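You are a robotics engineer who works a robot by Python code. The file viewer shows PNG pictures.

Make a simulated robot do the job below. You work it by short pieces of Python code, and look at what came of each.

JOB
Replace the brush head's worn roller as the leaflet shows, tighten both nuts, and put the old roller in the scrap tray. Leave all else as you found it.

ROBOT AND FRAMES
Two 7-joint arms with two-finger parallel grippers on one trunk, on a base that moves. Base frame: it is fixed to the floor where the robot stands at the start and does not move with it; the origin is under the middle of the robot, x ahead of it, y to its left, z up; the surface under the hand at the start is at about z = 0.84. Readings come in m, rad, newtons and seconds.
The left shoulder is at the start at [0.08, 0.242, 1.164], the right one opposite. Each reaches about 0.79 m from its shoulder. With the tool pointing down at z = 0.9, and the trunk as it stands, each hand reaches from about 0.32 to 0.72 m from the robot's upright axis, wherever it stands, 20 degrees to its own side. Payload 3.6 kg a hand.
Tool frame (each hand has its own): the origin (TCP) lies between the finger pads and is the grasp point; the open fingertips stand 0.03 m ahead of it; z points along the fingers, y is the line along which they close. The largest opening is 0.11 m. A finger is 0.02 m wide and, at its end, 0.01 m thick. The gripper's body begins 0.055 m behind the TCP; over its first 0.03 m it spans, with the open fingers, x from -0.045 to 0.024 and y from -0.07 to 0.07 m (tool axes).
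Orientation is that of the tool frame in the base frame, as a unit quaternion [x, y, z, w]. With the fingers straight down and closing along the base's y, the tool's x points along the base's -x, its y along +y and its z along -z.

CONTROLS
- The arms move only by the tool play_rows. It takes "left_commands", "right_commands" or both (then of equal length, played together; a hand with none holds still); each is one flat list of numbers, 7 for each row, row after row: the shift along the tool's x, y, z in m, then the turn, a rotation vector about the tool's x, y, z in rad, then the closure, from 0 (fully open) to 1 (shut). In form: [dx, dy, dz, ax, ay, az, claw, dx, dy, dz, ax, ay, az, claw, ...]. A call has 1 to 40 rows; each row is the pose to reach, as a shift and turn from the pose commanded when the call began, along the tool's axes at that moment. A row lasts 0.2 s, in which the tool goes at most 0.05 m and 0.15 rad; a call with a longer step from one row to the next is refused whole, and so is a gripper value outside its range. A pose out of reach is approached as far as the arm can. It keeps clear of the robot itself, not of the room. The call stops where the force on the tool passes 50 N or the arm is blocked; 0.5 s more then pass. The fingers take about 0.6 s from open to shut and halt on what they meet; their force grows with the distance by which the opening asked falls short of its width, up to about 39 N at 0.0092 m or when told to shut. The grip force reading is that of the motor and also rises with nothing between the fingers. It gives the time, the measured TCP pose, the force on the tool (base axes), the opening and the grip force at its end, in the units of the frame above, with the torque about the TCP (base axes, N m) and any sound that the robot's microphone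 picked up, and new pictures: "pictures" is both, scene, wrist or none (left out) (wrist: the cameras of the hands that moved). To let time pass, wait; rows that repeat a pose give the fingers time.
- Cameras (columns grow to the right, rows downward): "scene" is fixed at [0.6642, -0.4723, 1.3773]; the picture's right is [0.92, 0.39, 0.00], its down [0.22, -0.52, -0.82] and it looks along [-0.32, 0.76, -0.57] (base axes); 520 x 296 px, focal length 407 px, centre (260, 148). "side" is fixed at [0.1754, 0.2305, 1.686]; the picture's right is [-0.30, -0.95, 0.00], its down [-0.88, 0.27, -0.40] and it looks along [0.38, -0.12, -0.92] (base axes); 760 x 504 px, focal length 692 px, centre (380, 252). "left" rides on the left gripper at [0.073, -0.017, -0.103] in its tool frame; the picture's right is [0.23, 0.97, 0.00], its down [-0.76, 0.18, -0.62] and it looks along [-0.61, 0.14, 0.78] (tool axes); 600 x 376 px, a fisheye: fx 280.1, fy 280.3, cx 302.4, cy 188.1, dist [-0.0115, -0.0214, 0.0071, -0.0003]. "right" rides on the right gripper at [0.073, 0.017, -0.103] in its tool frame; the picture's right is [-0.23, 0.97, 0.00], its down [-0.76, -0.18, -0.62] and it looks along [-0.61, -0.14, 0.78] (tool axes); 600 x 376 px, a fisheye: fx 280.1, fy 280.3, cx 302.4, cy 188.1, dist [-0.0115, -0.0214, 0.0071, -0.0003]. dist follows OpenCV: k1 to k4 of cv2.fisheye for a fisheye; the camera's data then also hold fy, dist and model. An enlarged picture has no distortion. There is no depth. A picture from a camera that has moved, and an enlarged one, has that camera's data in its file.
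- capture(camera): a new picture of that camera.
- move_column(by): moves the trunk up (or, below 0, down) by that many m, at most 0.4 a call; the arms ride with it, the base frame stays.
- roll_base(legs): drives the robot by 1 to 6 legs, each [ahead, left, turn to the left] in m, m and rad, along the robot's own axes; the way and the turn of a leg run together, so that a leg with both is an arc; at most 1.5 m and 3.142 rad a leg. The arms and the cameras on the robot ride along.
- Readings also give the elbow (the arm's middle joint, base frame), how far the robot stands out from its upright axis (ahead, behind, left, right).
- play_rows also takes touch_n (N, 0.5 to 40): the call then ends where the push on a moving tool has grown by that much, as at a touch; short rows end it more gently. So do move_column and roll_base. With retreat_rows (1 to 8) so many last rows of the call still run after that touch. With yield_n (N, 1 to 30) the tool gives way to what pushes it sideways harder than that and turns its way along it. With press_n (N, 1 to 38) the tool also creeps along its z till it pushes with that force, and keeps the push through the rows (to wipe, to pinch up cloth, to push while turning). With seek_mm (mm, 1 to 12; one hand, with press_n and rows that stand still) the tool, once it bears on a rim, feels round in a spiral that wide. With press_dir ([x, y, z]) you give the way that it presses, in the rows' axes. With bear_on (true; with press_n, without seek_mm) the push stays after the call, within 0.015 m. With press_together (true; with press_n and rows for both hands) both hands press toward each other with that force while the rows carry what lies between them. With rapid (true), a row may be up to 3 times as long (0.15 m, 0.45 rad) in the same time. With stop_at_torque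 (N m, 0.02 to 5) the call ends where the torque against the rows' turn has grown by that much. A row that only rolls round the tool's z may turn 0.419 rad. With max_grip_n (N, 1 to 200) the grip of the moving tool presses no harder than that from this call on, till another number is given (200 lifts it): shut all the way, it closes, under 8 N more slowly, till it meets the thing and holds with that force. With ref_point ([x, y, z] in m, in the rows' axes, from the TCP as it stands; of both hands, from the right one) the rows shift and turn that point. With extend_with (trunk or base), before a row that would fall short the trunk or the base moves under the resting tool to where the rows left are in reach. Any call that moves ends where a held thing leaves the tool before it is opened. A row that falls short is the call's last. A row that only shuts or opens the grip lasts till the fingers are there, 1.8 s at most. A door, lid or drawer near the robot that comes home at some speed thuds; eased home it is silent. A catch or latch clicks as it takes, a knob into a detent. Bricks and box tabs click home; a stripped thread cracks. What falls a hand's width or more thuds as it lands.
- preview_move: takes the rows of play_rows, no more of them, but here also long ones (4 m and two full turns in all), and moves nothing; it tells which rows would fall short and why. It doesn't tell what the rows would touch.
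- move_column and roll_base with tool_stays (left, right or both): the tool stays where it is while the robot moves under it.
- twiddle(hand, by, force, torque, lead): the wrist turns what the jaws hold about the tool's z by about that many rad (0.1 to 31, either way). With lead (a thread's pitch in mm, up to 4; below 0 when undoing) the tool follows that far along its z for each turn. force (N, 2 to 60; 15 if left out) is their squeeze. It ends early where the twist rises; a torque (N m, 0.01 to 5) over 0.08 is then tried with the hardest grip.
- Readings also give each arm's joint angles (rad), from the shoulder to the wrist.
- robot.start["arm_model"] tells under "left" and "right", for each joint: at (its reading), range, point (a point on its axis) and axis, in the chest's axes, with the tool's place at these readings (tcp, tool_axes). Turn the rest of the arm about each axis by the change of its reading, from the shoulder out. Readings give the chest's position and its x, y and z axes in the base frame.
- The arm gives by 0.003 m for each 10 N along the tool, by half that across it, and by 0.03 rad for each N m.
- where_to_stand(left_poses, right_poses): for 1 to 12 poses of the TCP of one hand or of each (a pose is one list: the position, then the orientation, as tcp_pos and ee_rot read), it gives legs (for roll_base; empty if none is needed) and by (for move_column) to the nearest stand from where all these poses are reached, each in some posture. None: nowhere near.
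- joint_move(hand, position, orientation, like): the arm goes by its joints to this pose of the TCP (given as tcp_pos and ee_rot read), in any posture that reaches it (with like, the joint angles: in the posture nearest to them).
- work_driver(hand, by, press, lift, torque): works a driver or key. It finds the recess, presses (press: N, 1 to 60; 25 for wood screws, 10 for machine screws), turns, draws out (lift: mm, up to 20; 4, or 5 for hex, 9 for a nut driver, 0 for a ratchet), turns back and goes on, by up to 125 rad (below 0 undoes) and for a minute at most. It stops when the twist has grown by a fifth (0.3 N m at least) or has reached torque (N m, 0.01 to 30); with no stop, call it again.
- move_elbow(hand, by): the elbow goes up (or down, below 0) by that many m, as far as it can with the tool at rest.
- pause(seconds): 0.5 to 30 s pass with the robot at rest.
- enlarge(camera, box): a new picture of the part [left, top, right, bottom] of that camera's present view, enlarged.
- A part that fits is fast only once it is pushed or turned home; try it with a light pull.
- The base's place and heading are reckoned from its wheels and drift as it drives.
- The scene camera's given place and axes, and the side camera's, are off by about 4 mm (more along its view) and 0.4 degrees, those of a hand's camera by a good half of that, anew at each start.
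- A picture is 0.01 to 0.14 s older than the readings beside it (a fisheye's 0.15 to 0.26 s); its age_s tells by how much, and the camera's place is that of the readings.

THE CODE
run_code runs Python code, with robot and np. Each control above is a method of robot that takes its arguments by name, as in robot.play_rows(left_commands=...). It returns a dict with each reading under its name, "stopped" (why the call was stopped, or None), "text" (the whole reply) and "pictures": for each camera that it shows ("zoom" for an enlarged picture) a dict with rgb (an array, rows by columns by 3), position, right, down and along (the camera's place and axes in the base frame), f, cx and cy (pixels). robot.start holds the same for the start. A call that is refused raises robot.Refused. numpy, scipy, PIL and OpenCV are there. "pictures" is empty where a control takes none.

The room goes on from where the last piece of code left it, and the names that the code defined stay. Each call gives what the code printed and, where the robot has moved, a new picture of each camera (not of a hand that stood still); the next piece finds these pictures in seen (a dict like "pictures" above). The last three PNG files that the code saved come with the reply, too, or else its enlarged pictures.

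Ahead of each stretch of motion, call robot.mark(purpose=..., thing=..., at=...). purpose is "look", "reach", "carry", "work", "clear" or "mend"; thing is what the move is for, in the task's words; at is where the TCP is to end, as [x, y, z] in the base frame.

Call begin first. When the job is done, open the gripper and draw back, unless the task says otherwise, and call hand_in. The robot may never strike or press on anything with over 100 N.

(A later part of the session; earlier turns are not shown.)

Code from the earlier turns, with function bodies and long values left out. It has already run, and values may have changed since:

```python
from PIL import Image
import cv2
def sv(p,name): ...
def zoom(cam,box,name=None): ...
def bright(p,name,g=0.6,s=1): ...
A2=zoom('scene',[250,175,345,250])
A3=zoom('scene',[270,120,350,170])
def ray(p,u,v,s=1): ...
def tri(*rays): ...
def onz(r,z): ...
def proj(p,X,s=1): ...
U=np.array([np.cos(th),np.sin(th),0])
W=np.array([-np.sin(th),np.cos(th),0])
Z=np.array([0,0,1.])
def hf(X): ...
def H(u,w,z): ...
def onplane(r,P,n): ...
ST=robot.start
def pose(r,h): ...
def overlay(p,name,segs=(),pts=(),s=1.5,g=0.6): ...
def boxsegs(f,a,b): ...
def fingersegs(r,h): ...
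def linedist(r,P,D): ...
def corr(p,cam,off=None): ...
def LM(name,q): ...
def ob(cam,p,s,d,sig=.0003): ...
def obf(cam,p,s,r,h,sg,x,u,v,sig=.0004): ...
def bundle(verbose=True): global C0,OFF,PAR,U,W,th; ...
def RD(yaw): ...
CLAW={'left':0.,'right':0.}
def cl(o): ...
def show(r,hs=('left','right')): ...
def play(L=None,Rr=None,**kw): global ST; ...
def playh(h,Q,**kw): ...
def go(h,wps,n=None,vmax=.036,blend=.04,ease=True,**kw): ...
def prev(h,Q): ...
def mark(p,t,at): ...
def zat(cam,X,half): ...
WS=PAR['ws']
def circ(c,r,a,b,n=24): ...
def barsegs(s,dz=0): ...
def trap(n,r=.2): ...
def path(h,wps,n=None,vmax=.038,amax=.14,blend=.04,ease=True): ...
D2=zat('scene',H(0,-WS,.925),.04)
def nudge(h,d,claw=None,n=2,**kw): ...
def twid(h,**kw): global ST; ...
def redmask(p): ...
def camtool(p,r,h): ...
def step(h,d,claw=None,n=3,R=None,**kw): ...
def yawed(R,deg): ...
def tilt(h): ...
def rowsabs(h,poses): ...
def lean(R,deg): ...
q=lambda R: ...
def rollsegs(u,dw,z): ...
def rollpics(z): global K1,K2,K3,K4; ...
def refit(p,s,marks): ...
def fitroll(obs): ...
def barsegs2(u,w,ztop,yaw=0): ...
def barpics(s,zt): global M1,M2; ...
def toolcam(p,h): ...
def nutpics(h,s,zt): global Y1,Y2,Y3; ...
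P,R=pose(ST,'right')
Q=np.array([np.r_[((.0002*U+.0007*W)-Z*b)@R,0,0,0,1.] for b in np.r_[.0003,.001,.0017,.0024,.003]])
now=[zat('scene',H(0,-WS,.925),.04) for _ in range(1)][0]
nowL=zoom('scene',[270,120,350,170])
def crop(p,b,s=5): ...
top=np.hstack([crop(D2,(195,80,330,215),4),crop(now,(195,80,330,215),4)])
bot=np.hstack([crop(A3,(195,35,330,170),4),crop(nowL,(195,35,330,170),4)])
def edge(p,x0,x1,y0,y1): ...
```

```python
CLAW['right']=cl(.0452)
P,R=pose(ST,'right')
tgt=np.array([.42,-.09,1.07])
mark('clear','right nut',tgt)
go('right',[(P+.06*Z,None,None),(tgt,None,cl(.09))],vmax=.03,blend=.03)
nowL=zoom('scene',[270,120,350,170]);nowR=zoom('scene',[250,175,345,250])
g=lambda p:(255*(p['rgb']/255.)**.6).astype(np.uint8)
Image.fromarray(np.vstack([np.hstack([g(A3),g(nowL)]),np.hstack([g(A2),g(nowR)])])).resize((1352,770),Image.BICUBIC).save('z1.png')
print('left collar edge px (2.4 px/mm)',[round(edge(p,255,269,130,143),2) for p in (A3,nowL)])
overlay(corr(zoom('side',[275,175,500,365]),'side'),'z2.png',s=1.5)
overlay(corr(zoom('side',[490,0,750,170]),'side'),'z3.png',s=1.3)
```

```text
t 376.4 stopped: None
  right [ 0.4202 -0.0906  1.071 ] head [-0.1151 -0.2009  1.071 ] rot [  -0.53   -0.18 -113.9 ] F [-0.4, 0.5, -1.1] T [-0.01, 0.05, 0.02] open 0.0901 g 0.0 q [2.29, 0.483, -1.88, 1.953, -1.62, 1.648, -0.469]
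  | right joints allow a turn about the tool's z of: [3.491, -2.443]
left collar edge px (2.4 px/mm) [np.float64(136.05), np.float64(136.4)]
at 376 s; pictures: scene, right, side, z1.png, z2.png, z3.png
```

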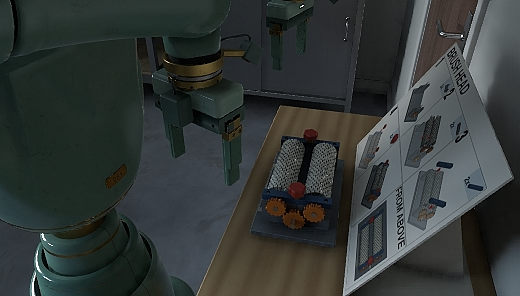

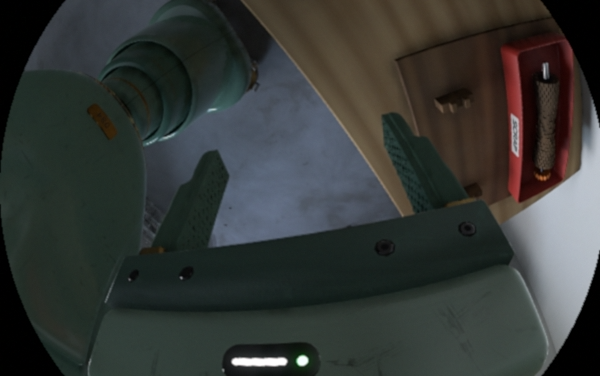

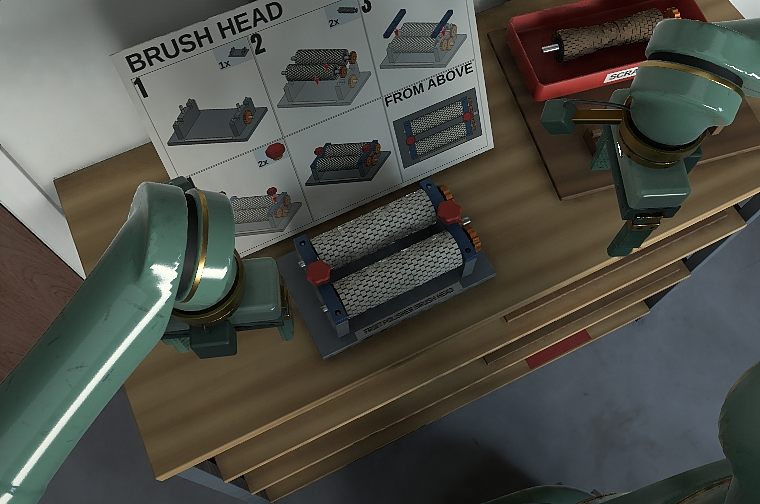

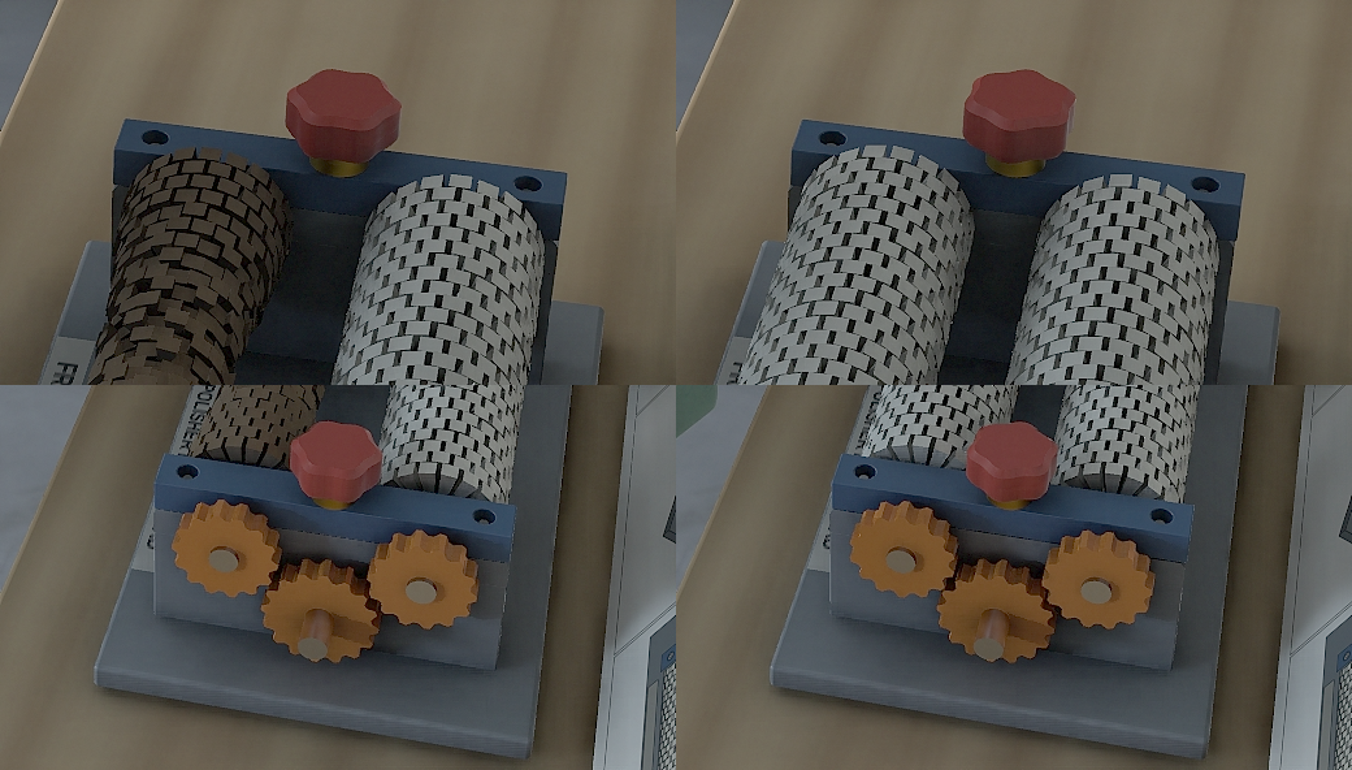

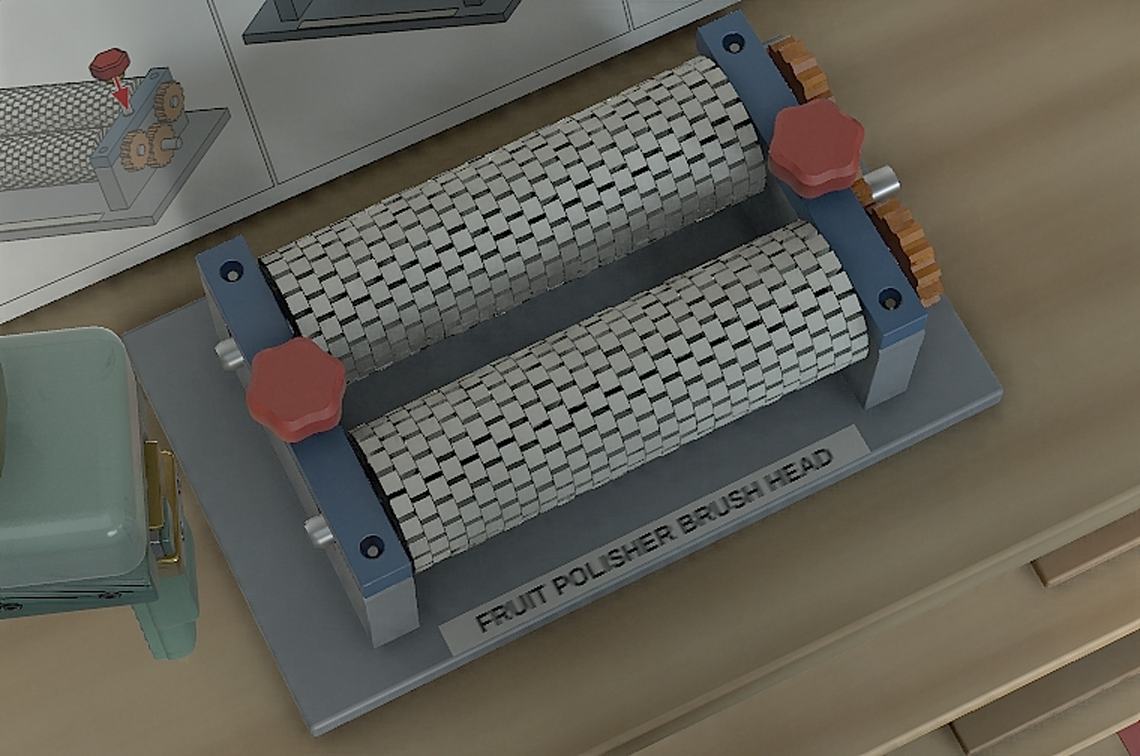

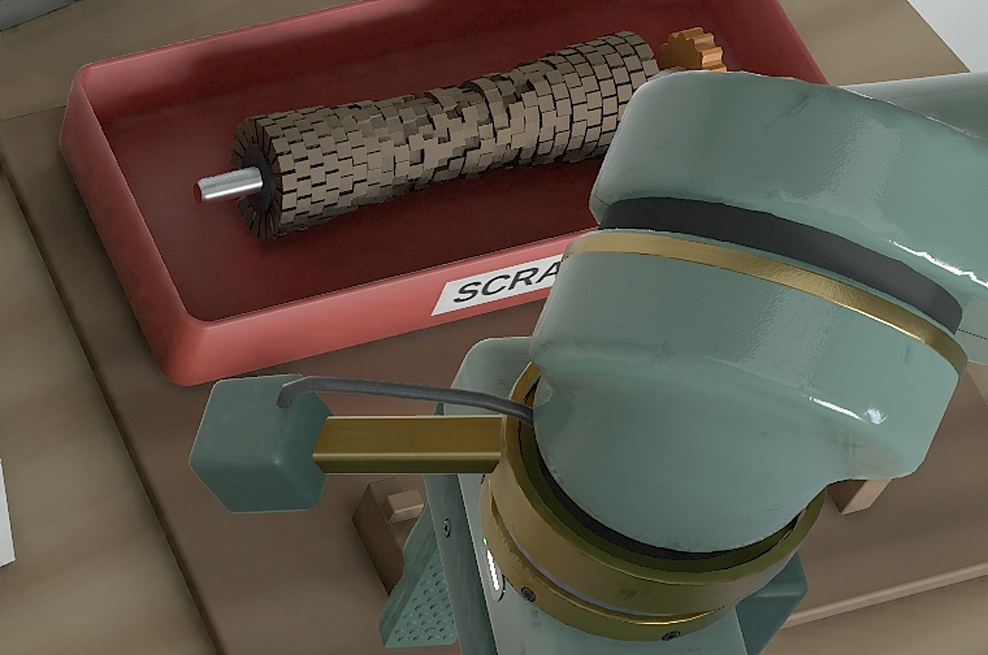

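Request:
hand_in()

```text
Handed in.
```

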